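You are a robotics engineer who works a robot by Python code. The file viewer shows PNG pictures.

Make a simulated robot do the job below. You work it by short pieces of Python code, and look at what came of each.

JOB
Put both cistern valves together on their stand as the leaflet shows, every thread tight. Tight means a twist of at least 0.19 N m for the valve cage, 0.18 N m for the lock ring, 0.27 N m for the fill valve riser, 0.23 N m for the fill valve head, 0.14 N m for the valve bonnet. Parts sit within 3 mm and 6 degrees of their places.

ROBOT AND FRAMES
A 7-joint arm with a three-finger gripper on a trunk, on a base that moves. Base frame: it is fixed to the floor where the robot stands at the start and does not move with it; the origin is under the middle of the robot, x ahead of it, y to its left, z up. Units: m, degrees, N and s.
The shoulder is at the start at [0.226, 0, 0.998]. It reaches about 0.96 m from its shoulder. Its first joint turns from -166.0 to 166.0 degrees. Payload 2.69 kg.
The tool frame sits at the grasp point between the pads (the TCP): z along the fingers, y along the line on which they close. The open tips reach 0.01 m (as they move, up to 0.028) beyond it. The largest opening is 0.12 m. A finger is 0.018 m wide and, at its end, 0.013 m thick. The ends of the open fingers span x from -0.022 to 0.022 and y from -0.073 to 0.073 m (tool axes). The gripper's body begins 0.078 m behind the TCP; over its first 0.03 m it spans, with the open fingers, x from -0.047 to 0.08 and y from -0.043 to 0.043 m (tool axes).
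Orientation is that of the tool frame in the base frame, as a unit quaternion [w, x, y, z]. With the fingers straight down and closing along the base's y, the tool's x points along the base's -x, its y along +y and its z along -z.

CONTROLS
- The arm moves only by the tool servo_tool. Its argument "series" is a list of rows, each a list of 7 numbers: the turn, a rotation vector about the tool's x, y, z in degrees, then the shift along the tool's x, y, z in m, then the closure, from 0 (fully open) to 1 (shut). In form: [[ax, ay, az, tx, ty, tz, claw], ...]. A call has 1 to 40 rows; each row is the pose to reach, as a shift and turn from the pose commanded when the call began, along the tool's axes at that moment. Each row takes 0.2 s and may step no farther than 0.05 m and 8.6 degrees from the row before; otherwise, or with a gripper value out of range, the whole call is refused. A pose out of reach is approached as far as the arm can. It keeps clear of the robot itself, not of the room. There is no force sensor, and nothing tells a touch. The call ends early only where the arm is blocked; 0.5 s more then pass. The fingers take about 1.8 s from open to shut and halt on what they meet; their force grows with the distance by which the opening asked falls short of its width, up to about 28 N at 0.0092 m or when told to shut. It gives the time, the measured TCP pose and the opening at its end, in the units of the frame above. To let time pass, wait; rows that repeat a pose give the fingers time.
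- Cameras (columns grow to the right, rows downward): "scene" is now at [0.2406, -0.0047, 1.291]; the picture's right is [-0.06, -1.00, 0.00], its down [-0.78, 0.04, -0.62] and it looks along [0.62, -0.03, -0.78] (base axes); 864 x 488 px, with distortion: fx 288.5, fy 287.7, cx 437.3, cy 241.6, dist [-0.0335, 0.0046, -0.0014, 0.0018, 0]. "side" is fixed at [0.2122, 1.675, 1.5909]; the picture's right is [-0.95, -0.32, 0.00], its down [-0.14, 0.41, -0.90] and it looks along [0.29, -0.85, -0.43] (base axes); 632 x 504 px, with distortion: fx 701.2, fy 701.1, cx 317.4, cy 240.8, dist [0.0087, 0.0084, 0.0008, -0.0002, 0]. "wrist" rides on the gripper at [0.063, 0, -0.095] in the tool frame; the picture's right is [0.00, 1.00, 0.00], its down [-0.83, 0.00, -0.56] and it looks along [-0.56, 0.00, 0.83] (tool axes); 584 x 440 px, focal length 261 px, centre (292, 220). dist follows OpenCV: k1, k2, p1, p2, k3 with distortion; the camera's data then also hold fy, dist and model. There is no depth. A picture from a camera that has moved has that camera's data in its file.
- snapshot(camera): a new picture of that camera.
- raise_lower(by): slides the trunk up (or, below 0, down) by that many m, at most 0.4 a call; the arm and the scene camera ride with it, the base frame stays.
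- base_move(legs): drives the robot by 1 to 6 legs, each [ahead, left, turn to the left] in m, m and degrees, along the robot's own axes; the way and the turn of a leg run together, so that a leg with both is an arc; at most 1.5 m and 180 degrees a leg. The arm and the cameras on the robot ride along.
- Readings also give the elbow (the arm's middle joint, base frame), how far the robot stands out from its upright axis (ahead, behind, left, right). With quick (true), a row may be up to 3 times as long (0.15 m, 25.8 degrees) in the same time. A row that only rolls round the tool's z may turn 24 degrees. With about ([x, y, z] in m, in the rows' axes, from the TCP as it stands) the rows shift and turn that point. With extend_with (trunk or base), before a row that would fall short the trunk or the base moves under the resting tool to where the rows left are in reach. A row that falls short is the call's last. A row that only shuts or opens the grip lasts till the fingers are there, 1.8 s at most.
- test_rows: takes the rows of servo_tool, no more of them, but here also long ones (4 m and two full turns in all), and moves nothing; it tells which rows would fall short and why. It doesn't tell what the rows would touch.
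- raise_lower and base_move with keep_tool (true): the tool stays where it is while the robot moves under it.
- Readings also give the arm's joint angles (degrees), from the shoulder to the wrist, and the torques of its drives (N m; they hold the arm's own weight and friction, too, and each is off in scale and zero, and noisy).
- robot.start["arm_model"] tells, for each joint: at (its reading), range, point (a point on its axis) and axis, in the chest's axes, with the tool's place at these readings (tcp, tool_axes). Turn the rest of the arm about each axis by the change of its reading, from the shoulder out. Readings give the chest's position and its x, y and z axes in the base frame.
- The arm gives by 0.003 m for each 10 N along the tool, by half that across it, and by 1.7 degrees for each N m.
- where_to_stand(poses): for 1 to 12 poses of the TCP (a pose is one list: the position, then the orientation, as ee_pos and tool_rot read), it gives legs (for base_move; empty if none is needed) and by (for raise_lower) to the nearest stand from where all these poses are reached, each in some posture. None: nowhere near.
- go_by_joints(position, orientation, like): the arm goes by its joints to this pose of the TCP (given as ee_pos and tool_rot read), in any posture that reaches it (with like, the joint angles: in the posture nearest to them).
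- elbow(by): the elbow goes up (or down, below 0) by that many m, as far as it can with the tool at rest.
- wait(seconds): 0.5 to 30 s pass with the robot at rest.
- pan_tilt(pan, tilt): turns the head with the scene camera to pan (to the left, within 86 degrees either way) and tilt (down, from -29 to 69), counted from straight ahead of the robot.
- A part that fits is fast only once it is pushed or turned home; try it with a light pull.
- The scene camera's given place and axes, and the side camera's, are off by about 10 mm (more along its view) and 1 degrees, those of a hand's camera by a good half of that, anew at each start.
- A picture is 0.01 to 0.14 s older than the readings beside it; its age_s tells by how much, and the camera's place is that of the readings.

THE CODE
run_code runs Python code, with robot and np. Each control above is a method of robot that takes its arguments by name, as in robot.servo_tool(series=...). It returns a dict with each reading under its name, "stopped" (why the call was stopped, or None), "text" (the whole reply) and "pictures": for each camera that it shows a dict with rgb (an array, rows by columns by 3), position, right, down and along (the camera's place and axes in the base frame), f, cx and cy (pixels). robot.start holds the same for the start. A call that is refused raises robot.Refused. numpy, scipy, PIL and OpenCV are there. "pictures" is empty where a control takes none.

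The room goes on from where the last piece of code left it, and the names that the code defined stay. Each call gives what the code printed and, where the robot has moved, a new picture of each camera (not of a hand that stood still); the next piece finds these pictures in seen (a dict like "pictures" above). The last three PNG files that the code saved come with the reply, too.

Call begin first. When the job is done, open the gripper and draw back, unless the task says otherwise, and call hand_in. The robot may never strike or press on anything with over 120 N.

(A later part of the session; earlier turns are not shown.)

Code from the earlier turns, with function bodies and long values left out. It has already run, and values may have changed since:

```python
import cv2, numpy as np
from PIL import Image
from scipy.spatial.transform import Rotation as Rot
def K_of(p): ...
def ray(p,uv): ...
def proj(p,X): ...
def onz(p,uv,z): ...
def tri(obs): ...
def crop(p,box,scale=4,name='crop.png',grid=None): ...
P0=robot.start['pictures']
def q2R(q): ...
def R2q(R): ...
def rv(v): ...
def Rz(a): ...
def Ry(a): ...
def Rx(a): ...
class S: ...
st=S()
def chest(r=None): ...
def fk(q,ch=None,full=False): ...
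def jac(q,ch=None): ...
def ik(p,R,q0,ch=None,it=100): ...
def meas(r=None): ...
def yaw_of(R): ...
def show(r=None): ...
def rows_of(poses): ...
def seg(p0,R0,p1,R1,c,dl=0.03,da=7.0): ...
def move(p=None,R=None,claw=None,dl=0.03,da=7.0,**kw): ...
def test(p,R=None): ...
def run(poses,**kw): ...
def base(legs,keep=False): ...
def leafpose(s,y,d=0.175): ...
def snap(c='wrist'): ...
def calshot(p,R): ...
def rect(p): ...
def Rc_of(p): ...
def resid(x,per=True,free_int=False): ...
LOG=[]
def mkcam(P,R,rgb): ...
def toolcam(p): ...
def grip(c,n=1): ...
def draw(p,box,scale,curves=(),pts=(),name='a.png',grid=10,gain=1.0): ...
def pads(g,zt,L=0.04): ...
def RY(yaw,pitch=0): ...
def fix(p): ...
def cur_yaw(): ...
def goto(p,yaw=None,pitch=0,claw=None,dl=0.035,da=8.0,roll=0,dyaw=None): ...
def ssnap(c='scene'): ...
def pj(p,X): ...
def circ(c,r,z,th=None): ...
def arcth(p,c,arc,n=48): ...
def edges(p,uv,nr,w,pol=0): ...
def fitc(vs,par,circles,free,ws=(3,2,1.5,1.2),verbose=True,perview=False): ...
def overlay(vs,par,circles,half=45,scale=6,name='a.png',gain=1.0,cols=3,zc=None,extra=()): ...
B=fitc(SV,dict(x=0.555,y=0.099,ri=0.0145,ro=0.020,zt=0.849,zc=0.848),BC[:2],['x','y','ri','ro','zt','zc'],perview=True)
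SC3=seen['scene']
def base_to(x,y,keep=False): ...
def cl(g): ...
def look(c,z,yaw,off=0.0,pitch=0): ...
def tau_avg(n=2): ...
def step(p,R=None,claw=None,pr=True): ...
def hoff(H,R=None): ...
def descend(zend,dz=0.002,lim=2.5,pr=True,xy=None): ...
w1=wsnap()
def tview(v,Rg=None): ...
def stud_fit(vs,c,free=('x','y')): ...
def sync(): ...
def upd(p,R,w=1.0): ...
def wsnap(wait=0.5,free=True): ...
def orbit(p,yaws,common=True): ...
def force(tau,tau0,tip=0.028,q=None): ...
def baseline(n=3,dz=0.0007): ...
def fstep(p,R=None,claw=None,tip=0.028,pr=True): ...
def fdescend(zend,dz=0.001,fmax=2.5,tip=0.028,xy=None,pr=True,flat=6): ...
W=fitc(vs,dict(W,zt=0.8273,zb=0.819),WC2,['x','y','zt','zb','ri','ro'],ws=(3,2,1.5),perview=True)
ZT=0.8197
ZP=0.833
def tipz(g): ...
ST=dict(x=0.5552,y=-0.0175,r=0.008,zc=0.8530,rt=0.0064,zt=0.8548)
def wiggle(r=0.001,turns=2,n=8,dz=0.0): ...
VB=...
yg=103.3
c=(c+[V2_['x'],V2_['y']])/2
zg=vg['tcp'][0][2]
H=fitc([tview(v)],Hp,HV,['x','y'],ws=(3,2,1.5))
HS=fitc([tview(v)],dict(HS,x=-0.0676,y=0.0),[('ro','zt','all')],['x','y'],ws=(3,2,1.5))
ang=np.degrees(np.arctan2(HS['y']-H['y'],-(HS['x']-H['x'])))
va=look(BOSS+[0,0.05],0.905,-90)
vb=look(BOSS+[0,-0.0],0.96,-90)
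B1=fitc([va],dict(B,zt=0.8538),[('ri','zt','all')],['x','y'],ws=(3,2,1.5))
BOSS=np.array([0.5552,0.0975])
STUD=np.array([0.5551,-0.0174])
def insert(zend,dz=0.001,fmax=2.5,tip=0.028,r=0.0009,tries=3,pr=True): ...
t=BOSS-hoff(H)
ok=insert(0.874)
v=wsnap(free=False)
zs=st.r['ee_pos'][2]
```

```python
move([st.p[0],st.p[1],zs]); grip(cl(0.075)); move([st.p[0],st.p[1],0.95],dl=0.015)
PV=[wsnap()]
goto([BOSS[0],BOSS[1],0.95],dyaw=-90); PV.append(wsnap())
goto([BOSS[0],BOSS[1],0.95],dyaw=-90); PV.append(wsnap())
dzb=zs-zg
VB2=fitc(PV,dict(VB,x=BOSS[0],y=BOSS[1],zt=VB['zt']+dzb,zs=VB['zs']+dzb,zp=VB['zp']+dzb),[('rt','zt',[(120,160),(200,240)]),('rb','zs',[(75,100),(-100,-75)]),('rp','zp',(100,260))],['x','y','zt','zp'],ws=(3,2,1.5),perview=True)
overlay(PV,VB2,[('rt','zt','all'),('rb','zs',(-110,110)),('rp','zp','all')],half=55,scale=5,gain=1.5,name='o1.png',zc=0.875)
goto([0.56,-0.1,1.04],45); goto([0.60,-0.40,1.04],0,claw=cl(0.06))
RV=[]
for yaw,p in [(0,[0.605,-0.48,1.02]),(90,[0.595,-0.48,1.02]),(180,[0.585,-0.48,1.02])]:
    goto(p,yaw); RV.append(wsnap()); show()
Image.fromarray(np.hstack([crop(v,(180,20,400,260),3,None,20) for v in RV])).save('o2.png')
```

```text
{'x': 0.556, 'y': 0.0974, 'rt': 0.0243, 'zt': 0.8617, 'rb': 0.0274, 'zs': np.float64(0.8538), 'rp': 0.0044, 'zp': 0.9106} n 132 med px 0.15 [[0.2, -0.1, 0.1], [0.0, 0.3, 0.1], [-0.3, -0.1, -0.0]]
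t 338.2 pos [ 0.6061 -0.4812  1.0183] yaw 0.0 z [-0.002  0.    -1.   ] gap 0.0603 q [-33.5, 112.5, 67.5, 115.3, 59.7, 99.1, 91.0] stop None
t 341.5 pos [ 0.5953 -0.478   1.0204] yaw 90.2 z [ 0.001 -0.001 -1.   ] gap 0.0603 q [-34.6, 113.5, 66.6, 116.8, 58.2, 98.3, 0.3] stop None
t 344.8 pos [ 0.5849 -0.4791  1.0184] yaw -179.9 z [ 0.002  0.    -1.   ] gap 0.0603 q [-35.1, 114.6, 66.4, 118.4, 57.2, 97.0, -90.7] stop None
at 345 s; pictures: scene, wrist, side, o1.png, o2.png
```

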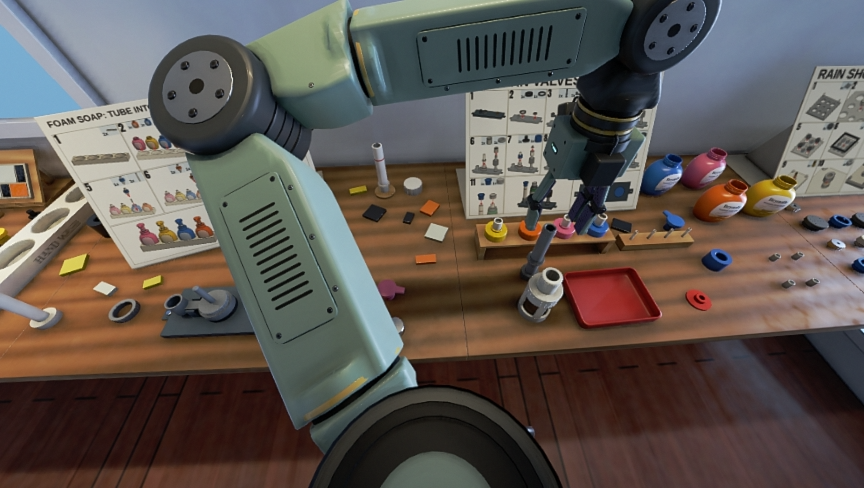

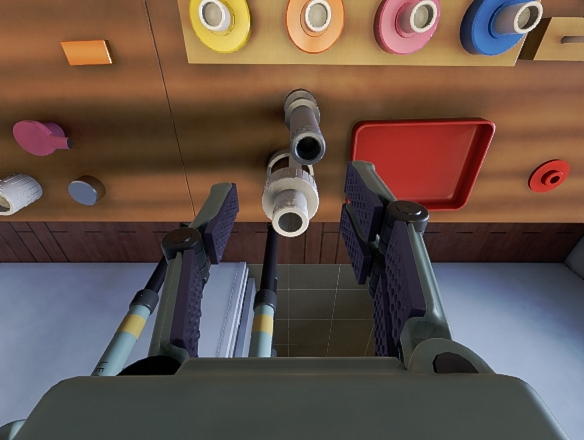

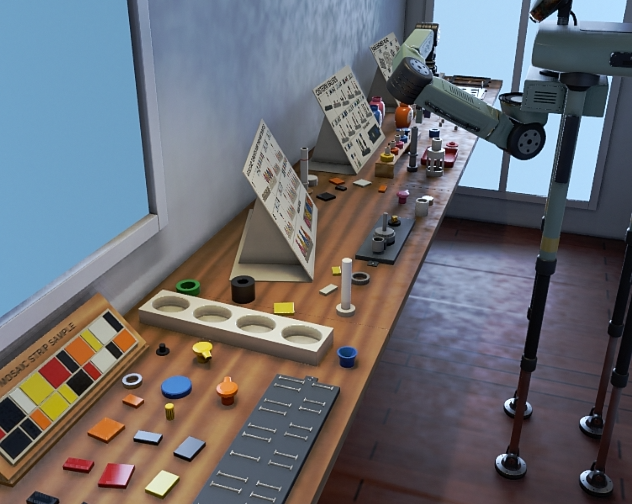

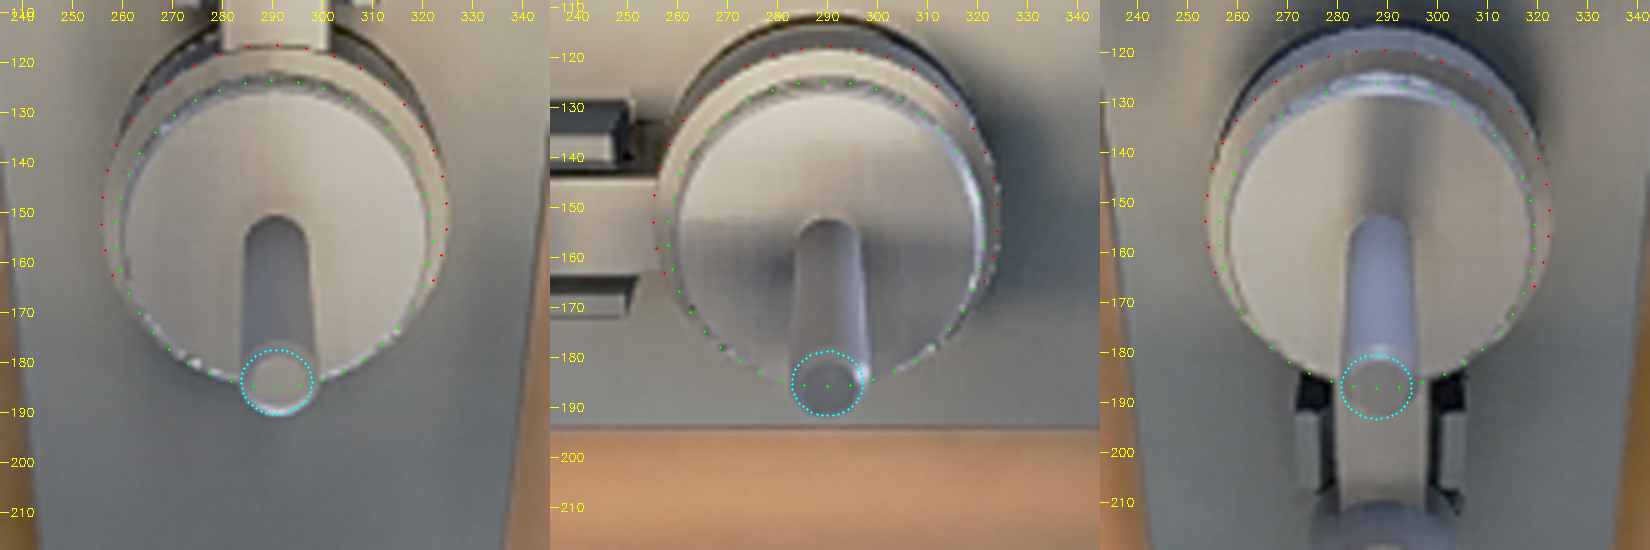

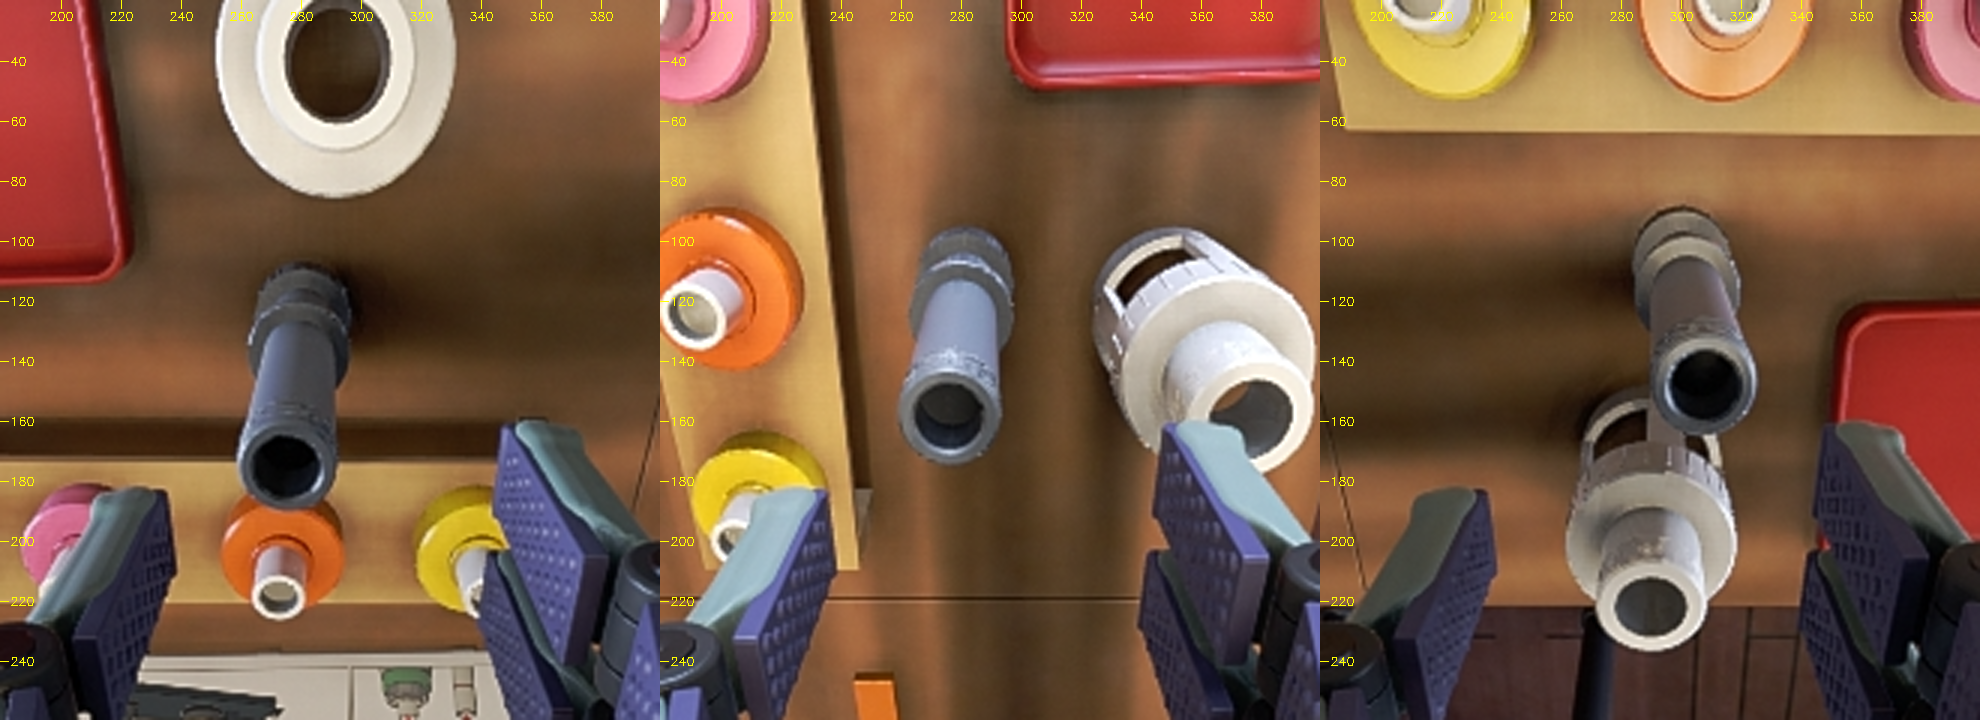

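```python
X,_=tri([(RV[0],(275.3,174)),(RV[1],(276.3,158)),(RV[2],(308.3,147.5))]); print('riser top',X,_)
Y,_=tri([(RV[0],(292,41)),(RV[1],(376.5,159)),(RV[2],(290,222))]); print('cage top',Y,_)
RS=fitc(RV,dict(x=X[0],y=X[1],zt=X[2],ro=0.0113,ri=0.008),[('ro','zt',(100,260)),('ri','zt','all')],['x','y','zt','ro','ri'],ws=(3,2,1.5),perview=True)
CG=fitc(RV,dict(x=Y[0],y=Y[1],zt=Y[2],ro=0.016,ri=0.0103),[('ro','zt',(100,260)),('ri','zt','all')],['x','y','zt','ro','ri'],ws=(3,2,1.5),perview=True)
def profile(v,c,zs,rmax=0.035,scale=6,name='o1.png',gain=1.5,rs=()):
    """side look at an upright part, resampled on the vertical plane through its axis"""
    d=v['position'][:2]-np.array(c); d/=np.linalg.norm(d); e=np.array([-d[1],d[0]])
    px=0.001/scale; a=np.arange(-rmax,rmax,px); z=np.arange(zs[1],zs[0],-px)
    A,Z=np.meshgrid(a,z); X=np.stack([c[0]+A*e[0],c[1]+A*e[1],Z],-1)
    uv=pj(v,X.reshape(-1,3)).reshape(*A.shape,2).astype(np.float32)
    im=cv2.remap((255*(v['rgb']/255.)**(1/gain)).astype(np.uint8),uv[...,0],uv[...,1],cv2.INTER_CUBIC)
    for zz in np.arange(np.ceil(zs[0]*100)/100,zs[1],0.01):
        Y=int((zs[1]-zz)/px); cv2.line(im,(0,Y),(12,Y),(255,255,0),1); cv2.putText(im,'%.2f'%zz,(14,Y+4),0,0.4,(255,255,0),1)
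    for aa in np.arange(-0.03,0.031,0.01):
        Xp=int((aa+rmax)/px); cv2.line(im,(Xp,0),(Xp,12),(255,255,0),1)
    if name: Image.fromarray(im).save(name)
    return im
vv=[x for x in LOG if abs(x['t']-129.5)<0.3 or abs(x['t']-180)<0.3]; print([x['t'] for x in vv])
c=(RS['x'],RS['y']); cg=(CG['x'],CG['y'])
Image.fromarray(np.hstack([profile(w1,c,(0.79,0.99),0.03,5,None),profile(SC3 if False else P0['side'],c,(0.79,0.99),0.03,5,None),profile(RV[2],cg,(0.79,0.99),0.04,5,None),profile(P0['side'],cg,(0.79,0.99),0.04,5,None)])).save('o1.png')
```

```text
riser top [ 0.6039 -0.4914  0.962 ] [array([-0.7,  0.3]), array([ 0.1, -0.3]), array([-1. ,  0.1])]
cage top [ 0.5293 -0.4807  0.936 ] [array([-0.9, -0.7]), array([-0.3,  0.6]), array([-0.1, -0.2])]
{'x': 0.6041, 'y': -0.4915, 'zt': 0.9636, 'ro': 0.011, 'ri': 0.0073} n 215 med px 0.18 [[-0.0, 0.3, -0.1], [0.1, -0.1, 0.0], [-0.1, -0.2, 0.1]]
{'x': 0.5291, 'y': -0.4805, 'zt': 0.9362, 'ro': 0.0155, 'ri': 0.0105} n 201 med px 0.14 [[-0.0, 0.3, -0.1], [0.2, -0.1, -0.1], [-0.1, -0.1, 0.1]]
[129.5, 179.9]
at 345 s; pictures: o1.png
```

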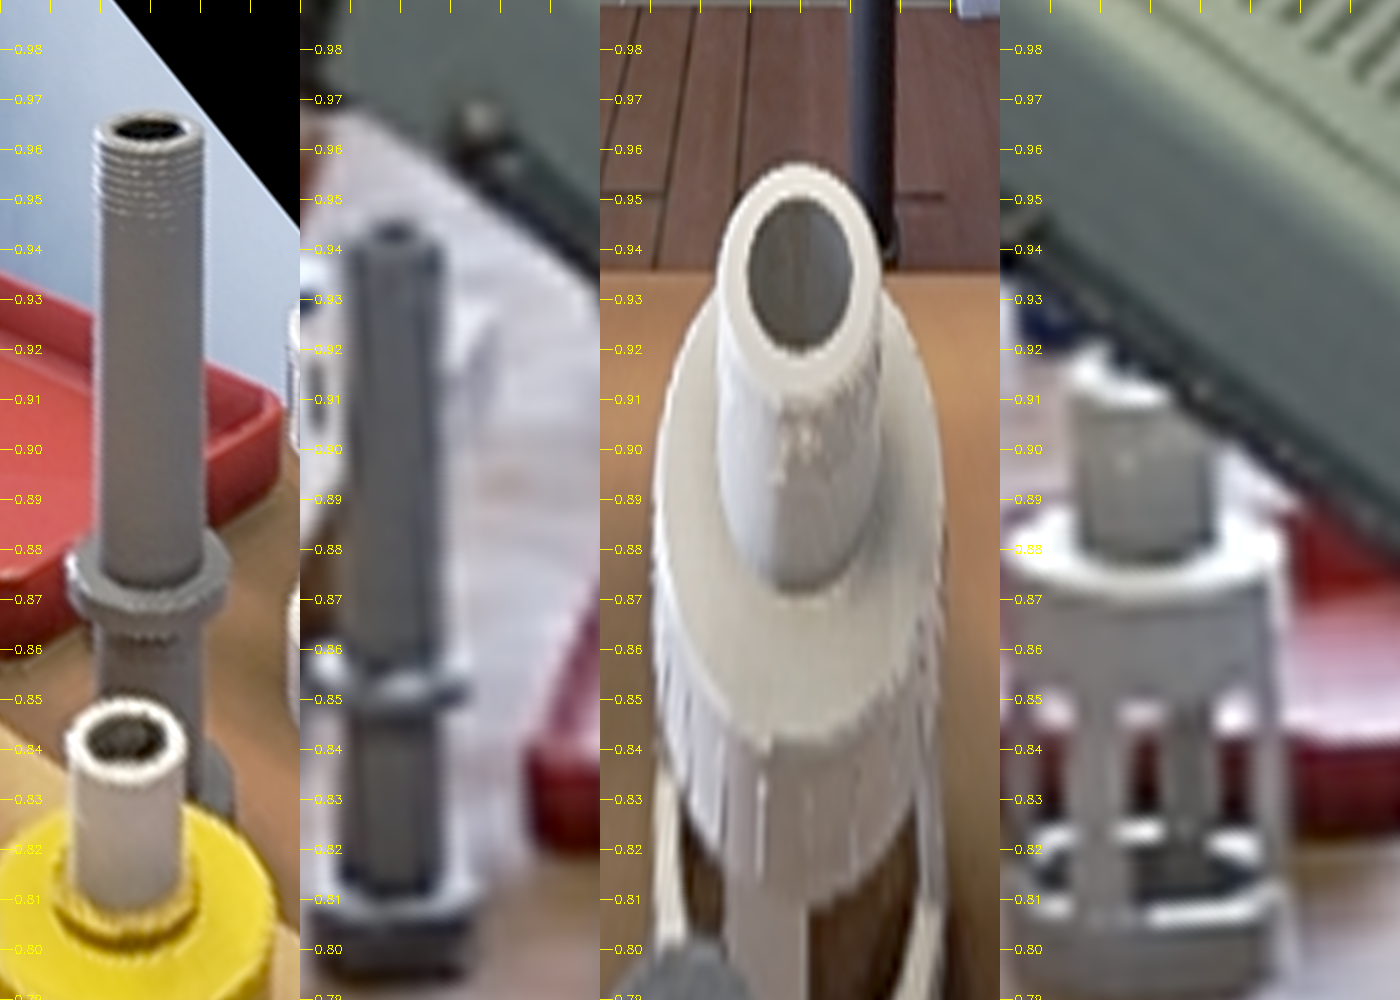

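```python
c=np.array([RS['x'],RS['y']])
goto([c[0],c[1],1.0],180,claw=cl(0.04),dl=0.02); v=wsnap()
RSc=[('ro','zt',(100,260)),('ri','zt','all')]
R2=fitc([v],RS,RSc,['x','y'],ws=(3,2,1.5)); assert np.hypot(R2['x']-c[0],R2['y']-c[1])<0.003
move([c[0],c[1],0.954],dl=0.01); v=wsnap()
R3=fitc([v],RS,RSc,['x','y'],ws=(3,2,1.5)); assert np.hypot(R3['x']-c[0],R3['y']-c[1])<0.003
print('tcp',v['tcp'][0])
move(st.p+np.r_[np.array([R3['x'],R3['y']])-v['tcp'][0][:2],0])
grip(cl(0.019)); grip(1.0); vg=wsnap(); zg=(vg['tcp'][0][2]+v['tcp'][0][2])/2; print(zg,vg['gap'])
move([c[0],c[1],0.98],dl=0.006); move([c[0],c[1],1.04],dl=0.015); v2=wsnap(); show()
Image.fromarray(np.hstack([draw(x,(230,80,350,270),5,name=None,gain=1.5) for x in (v,vg,v2)])).save('o1.png')
```

```text
{'x': 0.6039, 'y': -0.491, 'zt': 0.9636, 'ro': 0.011, 'ri': 0.0073} n 70 med px 0.21 
{'x': 0.6038, 'y': -0.4903, 'zt': 0.9636, 'ro': 0.011, 'ri': 0.0073} n 70 med px 0.13 
tcp [ 0.6038 -0.4907  0.9531]
0.9530197909455178 0.0213
t 353.3 pos [ 0.6044 -0.4913  1.0416] yaw -179.9 z [ 0.002  0.    -1.   ] gap 0.0213 q [-32.3, 116.0, 67.0, 112.3, 57.0, 99.1, -88.2] stop None
at 353 s; pictures: scene, wrist, side, o1.png
```

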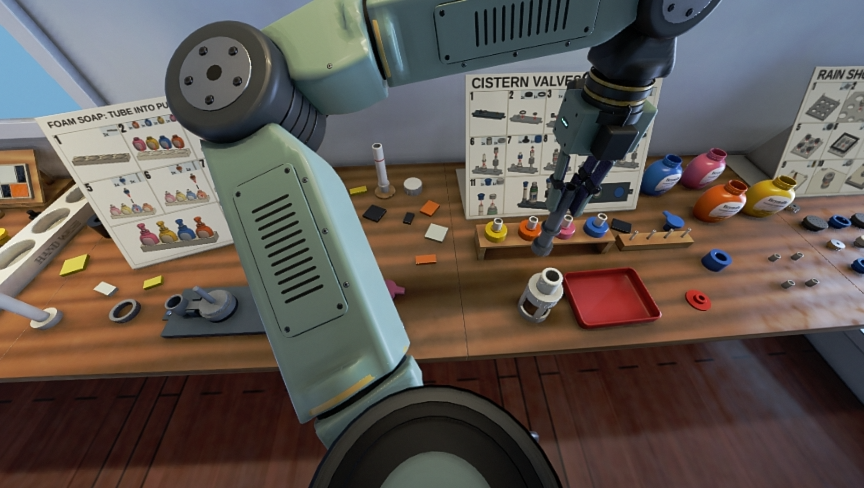

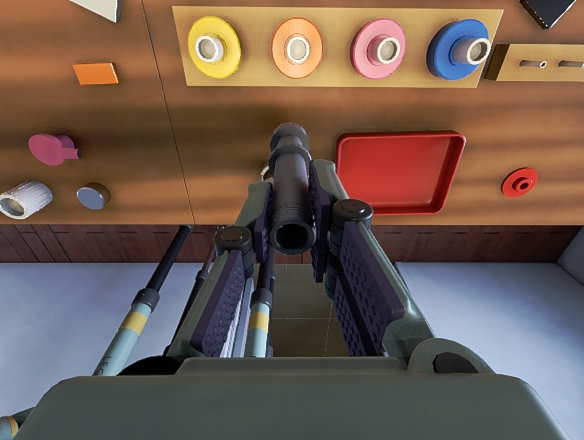

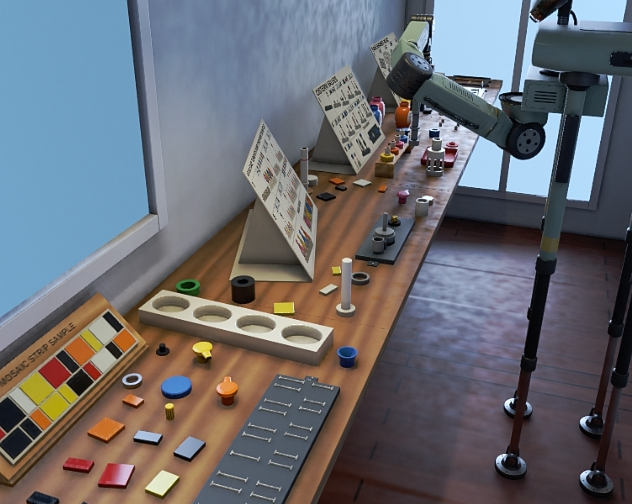

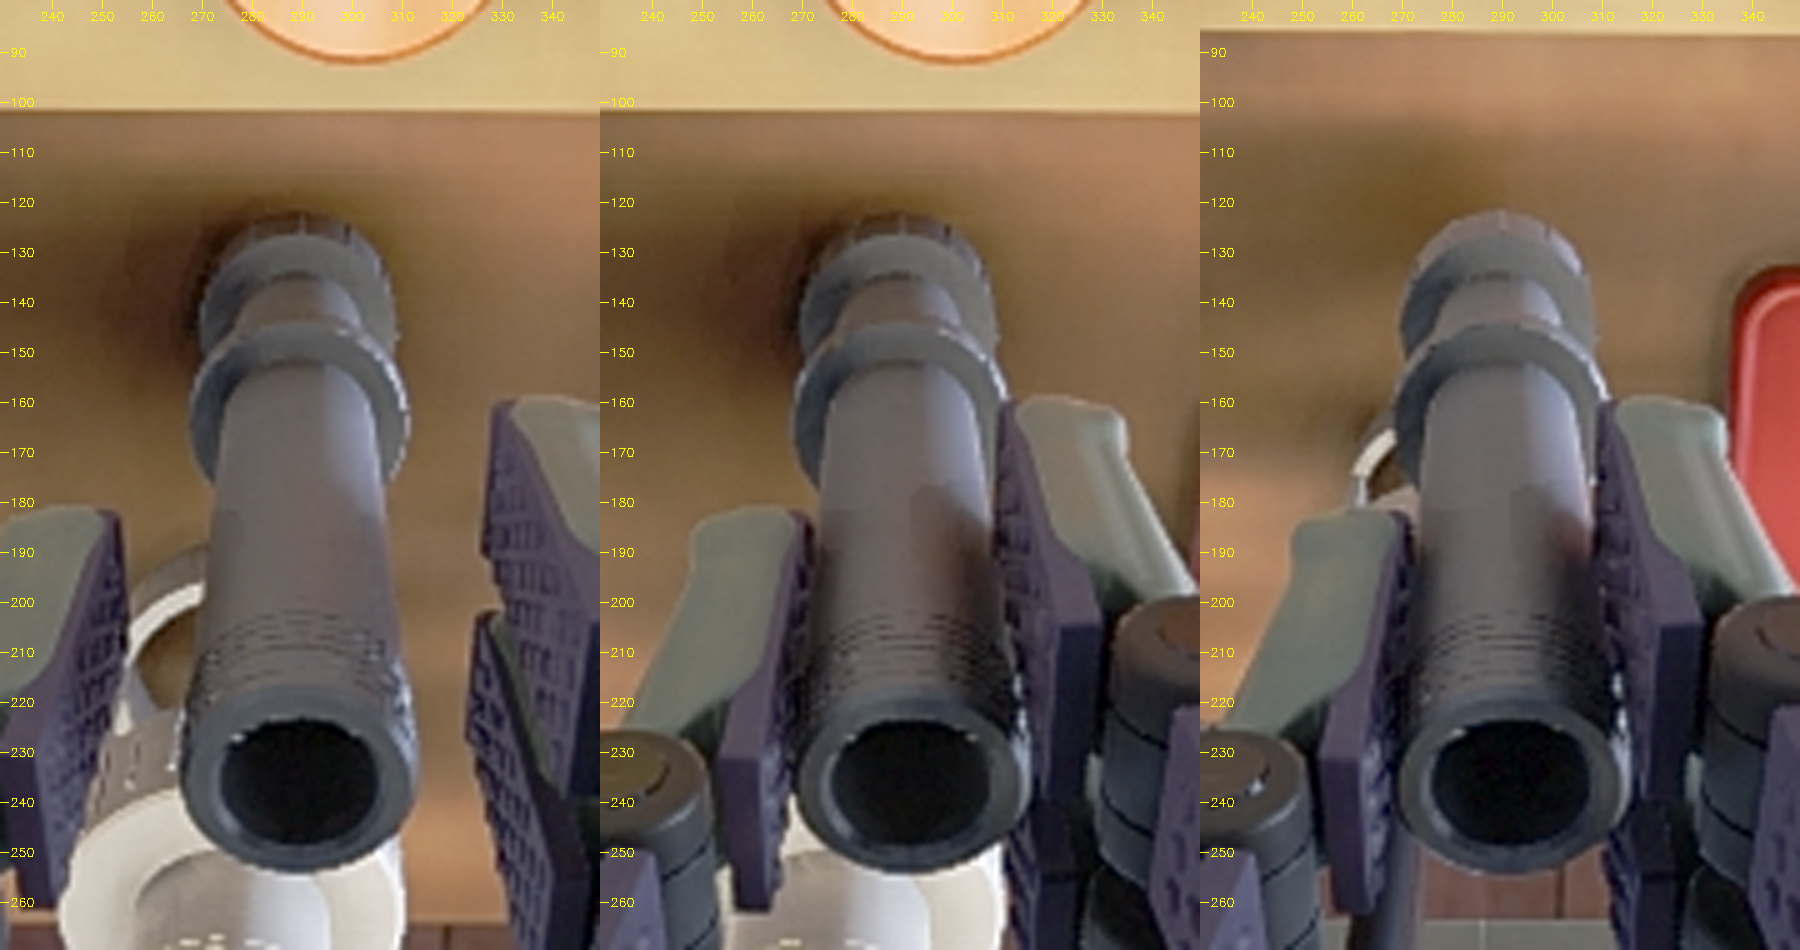

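```python
NC=[('rn','zn',(-110,110)),('rn',ZT,(-40,40))]
NT=fitc([v],dict(x=R3['x'],y=R3['y'],rn=0.0165,zn=0.836),NC[:1],['rn','zn'],ws=(2,1.5))
goto([0.60,-0.30,1.04],180); goto([0.57,-0.08,1.03],dyaw=90); goto([STUD[0],STUD[1],1.03],dyaw=50); show()
va=look(STUD,1.0,cur_yaw(),off=0.035)
zb=ZT-zg
H=fitc([tview(va)],dict(x=0,y=0,rn=NT['rn'],zn=NT['zn']-zg),[('rn','zn',(-100,100))],['x','y'],ws=(3,2,1.5))
HT=fitc([tview(va)],dict(RS,x=0,y=0.001,zt=RS['zt']-zg),RSc,['x','y'],ws=(3,2,1.5))
WS=fitc([va],dict(W,x=STUD[0],y=STUD[1],zt=ZP+0.0076),[('ro','zt',(-100,100))],['x','y'],ws=(3,2,1.5))
a=overlay([va],dict(ST,x=STUD[0],y=STUD[1]),[('rt','zt','all'),(0.0168,ZP+0.0076,'all')],half=30,scale=10,gain=1.5,name=None)
b=overlay([tview(va)],H,[('rn','zn',(-100,100))],half=30,scale=10,gain=1.5,name=None)
a2=overlay([v],NT,NC,half=30,scale=10,gain=1.5,name=None)
Image.fromarray(np.hstack([a,b,a2])).save('o1.png')
```

```text
{'x': 0.6038, 'y': -0.4903, 'rn': 0.0174, 'zn': 0.835} n 30 med px 0.20 
t 359.7 pos [ 0.5555 -0.0152  1.0308] yaw -40.0 z [ 0.003 -0.003 -1.   ] gap 0.0213 q [-107.5, 111.4, 65.3, 114.1, 59.8, 101.8, -154.5] stop None
{'x': 0.0002, 'y': -0.0006, 'rn': 0.0174, 'zn': np.float64(-0.118)} n 26 med px 0.20 
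{'x': 0.0001, 'y': 0.0006, 'zt': np.float64(0.0106), 'ro': 0.011, 'ri': 0.0073} n 70 med px 0.15 
{'x': 0.5546, 'y': -0.0163, 'ri': 0.0089, 'ro': 0.0168, 'zt': 0.8406, 'zb': 0.8197} n 27 med px 0.12
at 361 s; pictures: scene, wrist, side, o1.png
```

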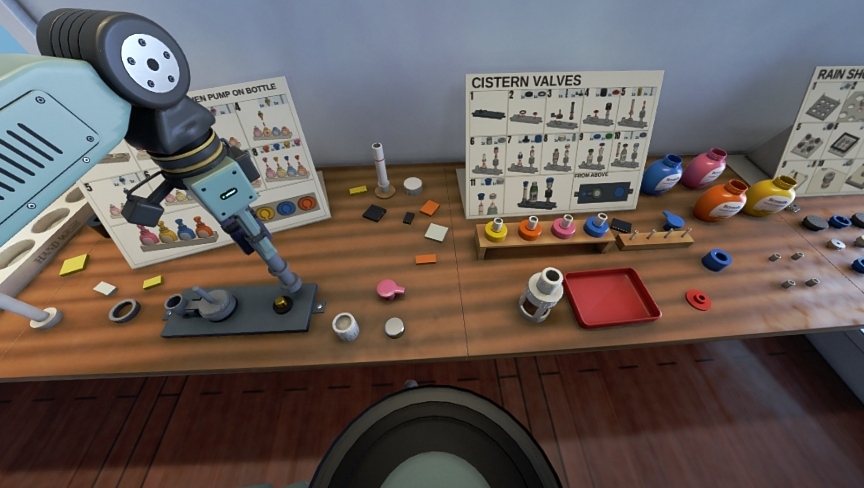

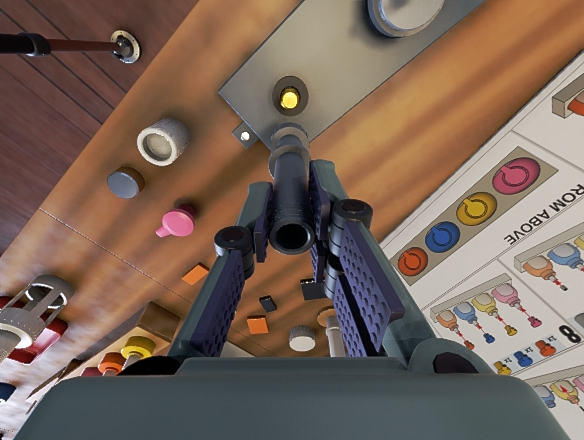

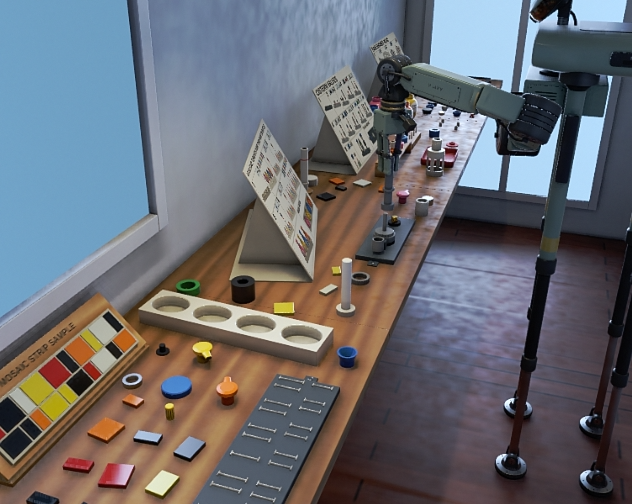

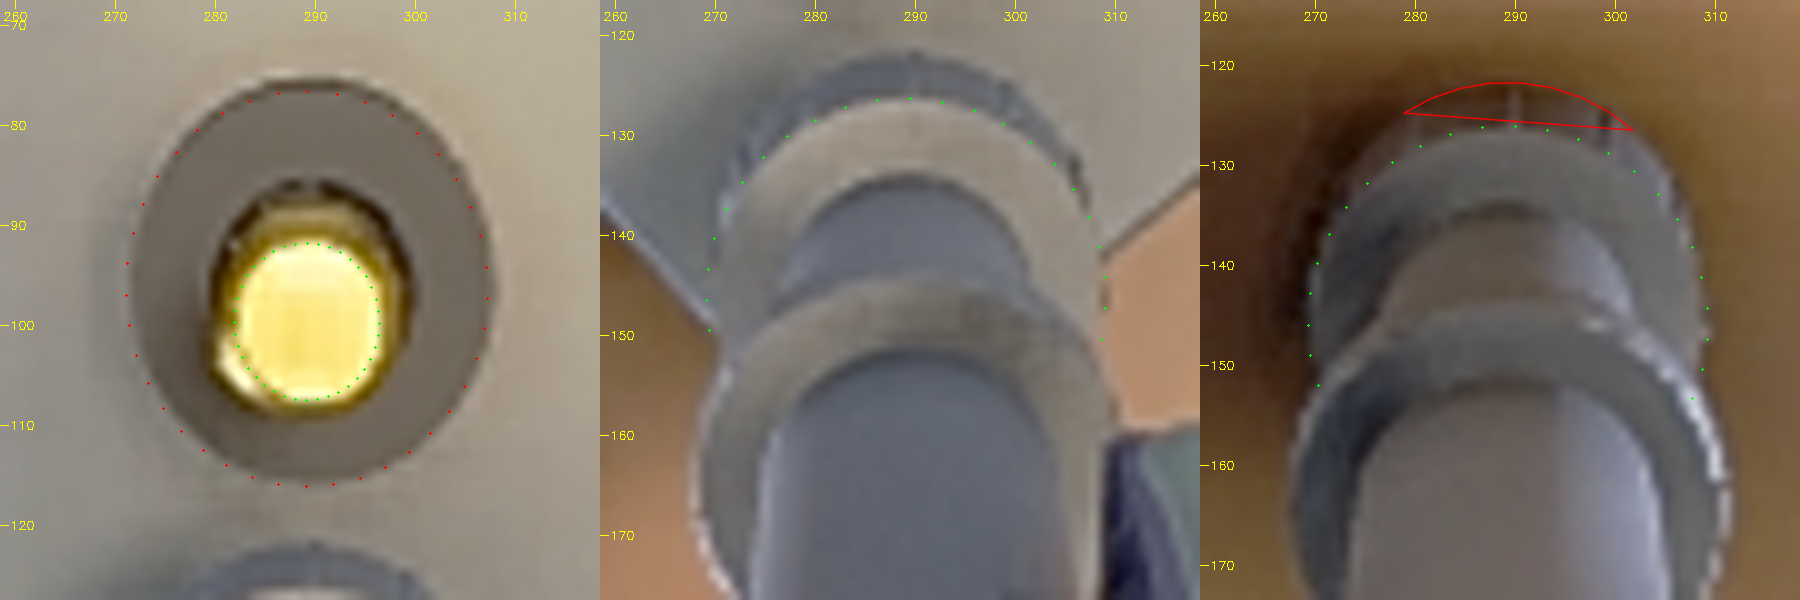

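```python
H['y']=-0.0007
t=STUD-hoff(H); move([t[0],t[1],0.992],dl=0.012); wsnap(); move([t[0],t[1],0.992]); v=wsnap()
print('held',v['tcp'][0][:2]+hoff(H,v['tcp'][1]))
LR=zg-ZT
baseline(); ok=fdescend(0.975,dz=0.001,fmax=3,tip=LR); print(ok,'foot z',st.r['ee_pos'][2]-LR)
v2=wsnap(free=False)
Image.fromarray(np.hstack([draw(x,(240,90,340,270),5,name=None,gain=1.5) for x in (v,v2)])).save('o1.png')
```

```text
held [ 0.5553 -0.0185]
cmd [ 0.5555 -0.0173  0.9911] z 0.9934 d [0.2 0.8 2.3] F [0.2 0.1 0.2] rot [-0.2 -0.1 -0.1] gap 0.0213 t7 0.14
cmd [ 0.5555 -0.0173  0.9901] z 0.9910 d [1.3 0.1 0.9] F [ 0.   0.1 -1.5] rot [-0.1 -0.  -0.1] gap 0.0213 t7 0.1
cmd [ 0.5555 -0.0173  0.9891] z 0.9896 d [1.2 0.2 0.5] F [-0.1  0.   0.1] rot [-0.1 -0.  -0.1] gap 0.0213 t7 0.08
cmd [ 0.5555 -0.0173  0.9881] z 0.9887 d [ 1.1 -0.7  0.6] F [-0.   0.  -0.6] rot [-0.1 -0.  -0.1] gap 0.0213 t7 0.1
cmd [ 0.5555 -0.0173  0.9871] z 0.9890 d [-0.   0.4  1.9] F [0.  0.1 0. ] rot [-0.1 -0.  -0.1] gap 0.0213 t7 0.07
cmd [ 0.5555 -0.0173  0.9861] z 0.9890 d [0.1 0.4 2.9] F [-0.   0.2 -0.8] rot [-0.1 -0.  -0.1] gap 0.0213 t7 0.12
cmd [ 0.5555 -0.0173  0.9851] z 0.9869 d [-0.8 -0.4  1.8] F [-0.6  0.3  1.8] rot [-0.1  0.1 -0.1] gap 0.0213 t7 0.1
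cmd [ 0.5555 -0.0173  0.9841] z 0.9843 d [0.1 0.1 0.2] F [-0.2  0.4  0.4] rot [-0.1  0.1 -0.1] gap 0.0213 t7 0.14
cmd [ 0.5555 -0.0173  0.9831] z 0.9846 d [0.5 0.4 1.5] F [-0.2  0.2  0. ] rot [-0.1 -0.  -0.1] gap 0.0213 t7 0.11
cmd [ 0.5555 -0.0173  0.9821] z 0.9846 d [0.4 0.4 2.5] F [-0.1  0.2 -0.5] rot [-0.1 -0.  -0.1] gap 0.0213 t7 0.11
cmd [ 0.5555 -0.0173  0.9811] z 0.9822 d [-1.1  0.1  1.1] F [-3.5 -0.1  2.4] rot [ 0.1  0.2 -0. ] gap 0.0213 t7 0.09
cmd [ 0.5555 -0.0173  0.9801] z 0.9822 d [-1.2  0.1  2.1] F [-2.3  0.5  2.8] rot [ 0.1  0.2 -0. ] gap 0.0213 t7 0.03
cmd [ 0.5555 -0.0173  0.9791] z 0.9822 d [-1.2  0.1  3.1] F [-3.   0.2  5.2] rot [ 0.1  0.2 -0. ] gap 0.0213 t7 0.1
force stop at z 0.9822 [-3.   0.2  5.2]
False foot z 0.8488802090544821
at 372 s; pictures: scene, wrist, side, o1.png
```

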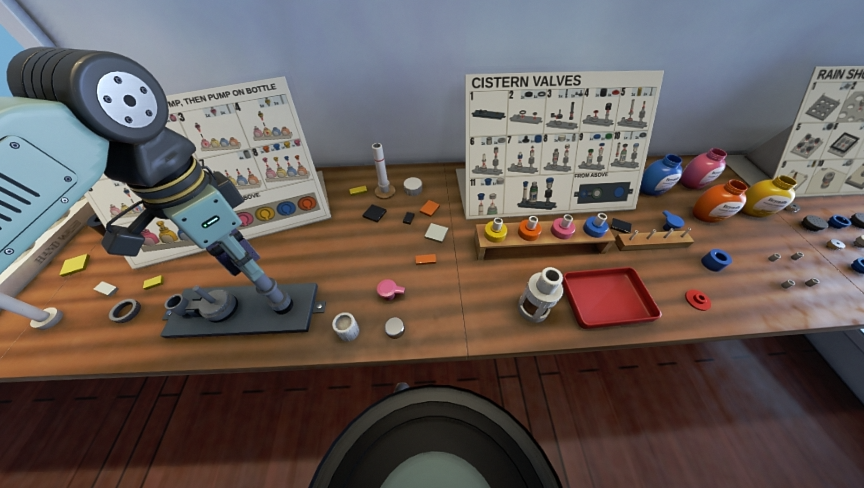

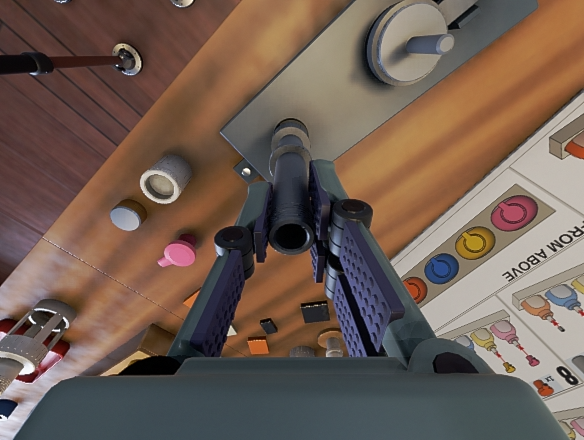

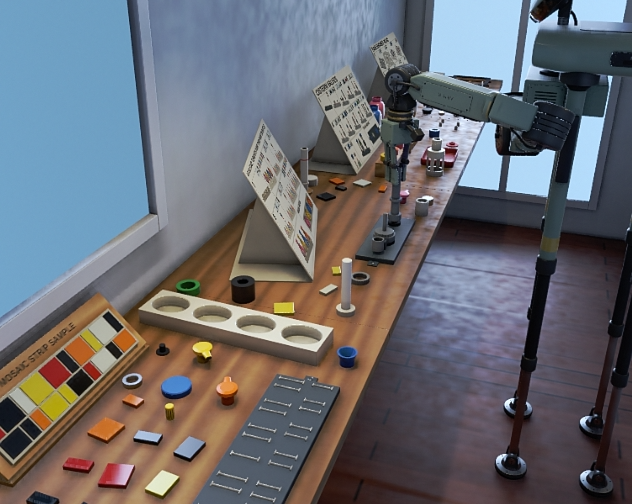

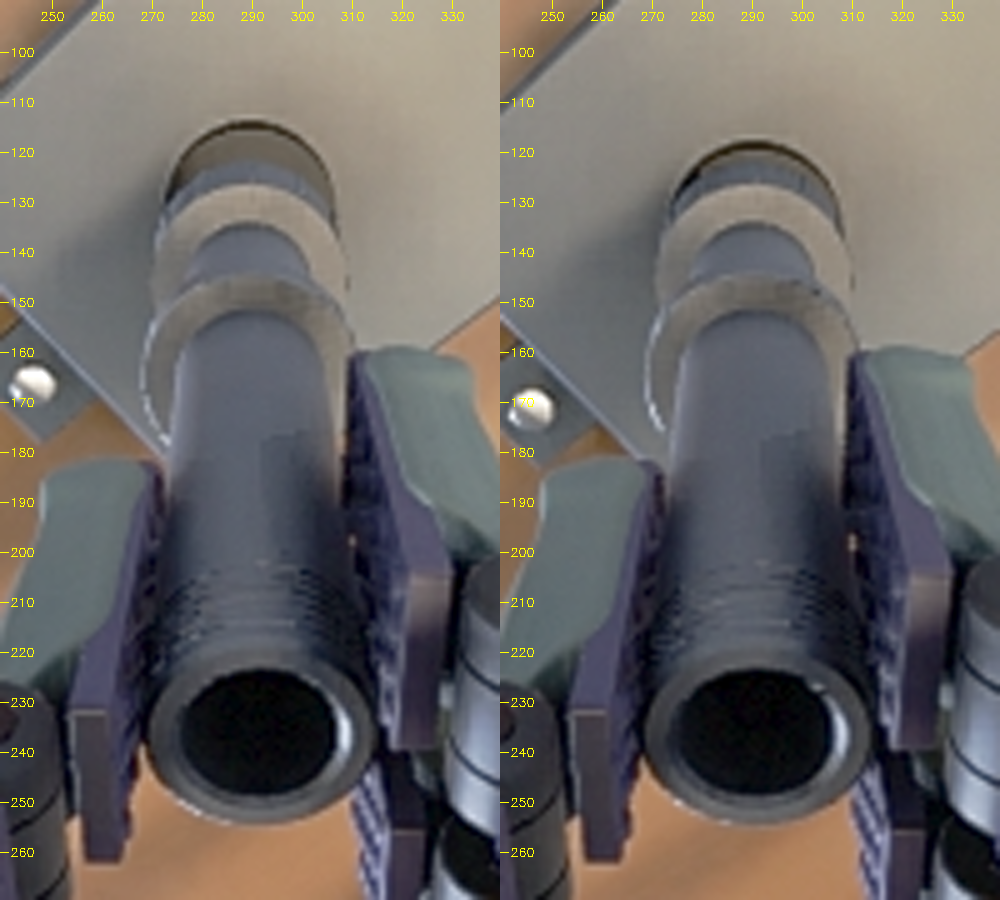

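```python
def turn(total,stepdeg=20,pre=0.002,tmax=0.45,tip=0.028,pr=True,t0=0.09,qmax=168,pitch=0.0):
    """clockwise seen from above. follows the measured height; stops on torque. returns (turned, torque)"""
    done=0; zf=st.r['ee_pos'][2]; T=0
    while done<total-1e-6:
        s=min(stepdeg,total-done,qmax-st.r['joint angles'][6])
        if s<1: break
        zf-=pitch*s/360
        R=Rz(-s)@st.R; run([(np.r_[st.p[:2],zf-pre],R,st.claw)]); done+=s
        m=meas(); zf=0.5*zf+0.5*m[0][2]
        a=np.degrees(Rot.from_matrix(m[1]@st.R.T).as_rotvec()); T=st.r['joint torques'][6]-t0
        F=force(st.r['joint torques'],st.tau0,tip)
        if pr: print('turned %.0f q7 %.1f z %.4f'%(done,st.r['joint angles'][6],m[0][2]),'d',((m[0]-st.p)*1e3).round(1),'F',F.round(1),'rot',a.round(1),'T %.2f'%T,'gap',st.r['finger_gap'])
        if abs(T)>tmax: break
    return done,T
move(st.p+[-0.0004,0,0])
print(turn(330,20,0.002,0.45,tip=LR))
v2=wsnap(free=False); draw(v2,(240,90,340,270),5,name='o1.png',gain=1.5);
```

```text
turned 20 q7 -137.5 z 0.9821 d [-0.8  0.1  1.9] F [-2.4 -0.1  2. ] rot [0.2 0.2 0.2] T 0.07 gap 0.0213
turned 40 q7 -118.0 z 0.9820 d [-0.9  0.2  1.9] F [-2.2  0.2  2.5] rot [0.2 0.2 0.3] T 0.02 gap 0.0213
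turned 60 q7 -97.7 z 0.9819 d [-0.9  0.3  1.8] F [-2.3  0.   2.9] rot [0.2 0.1 0.3] T 0.08 gap 0.0213
turned 80 q7 -77.7 z 0.9818 d [-0.9  0.5  1.8] F [-2.6  0.6  1.2] rot [ 0.2 -0.1  0.3] T 0.05 gap 0.0213
turned 100 q7 -57.3 z 0.9817 d [-0.8  0.6  1.8] F [-3.   0.1  2.7] rot [ 0.2 -0.   0.2] T 0.07 gap 0.0213
turned 120 q7 -37.3 z 0.9808 d [0.5 0.5 1. ] F [-2.1 -0.4  2.1] rot [ 0.1 -0.1  0.2] T 0.06 gap 0.0213
turned 140 q7 -17.1 z 0.9807 d [0.5 0.6 1.4] F [-0.8 -0.2  1.8] rot [-0.  -0.2  0.2] T 0.02 gap 0.0213
turned 160 q7 3.1 z 0.9806 d [0.7 0.5 1.6] F [-0.3  0.5  1.5] rot [ 0.1 -0.1  0.3] T 0.05 gap 0.0213
turned 180 q7 22.2 z 0.9805 d [0.8 0.3 1.7] F [-1.2  2.4  3.8] rot [0.1 0.  0.1] T 0.03 gap 0.0213
turned 200 q7 42.5 z 0.9804 d [0.8 0.3 1.8] F [-0.1  0.6  3.3] rot [ 0.  -0.1  0.1] T 0.06 gap 0.0213
turned 220 q7 62.7 z 0.9803 d [0.9 0.3 1.8] F [-0.1  0.   4.5] rot [-0.2 -0.1  0.2] T 0.06 gap 0.0213
turned 240 q7 82.8 z 0.9806 d [ 1.3 -0.3  2.2] F [-0.2 -0.   3.7] rot [0.  0.1 0.4] T 0.03 gap 0.0213
turned 260 q7 102.9 z 0.9805 d [ 1.3 -0.4  2. ] F [-0.5 -0.1  2.8] rot [-0.2  0.2  0.4] T 0.01 gap 0.0213
turned 280 q7 122.1 z 0.9804 d [ 1.2 -0.6  1.9] F [-0.5  0.5  2.9] rot [-0.2  0.   0.3] T 0.05 gap 0.0213
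turned 300 q7 142.8 z 0.9803 d [ 1.2 -0.7  1.8] F [-2.   0.4  2.6] rot [-0.   0.2 -0.2] T 0.06 gap 0.0213
turned 320 q7 161.4 z 0.9802 d [ 1.  -0.7  1.8] F [-2.6  0.4  2.3] rot [0.1 0.1 0.1] T 0.07 gap 0.0213
turned 327 q7 167.6 z 0.9802 d [ 1.  -0.7  1.9] F [-2.   0.2  3.1] rot [0.  0.2 0. ] T 0.02 gap 0.0213
(326.6, 0.020000000000000004)
at 384 s; pictures: scene, wrist, side, o1.png
```

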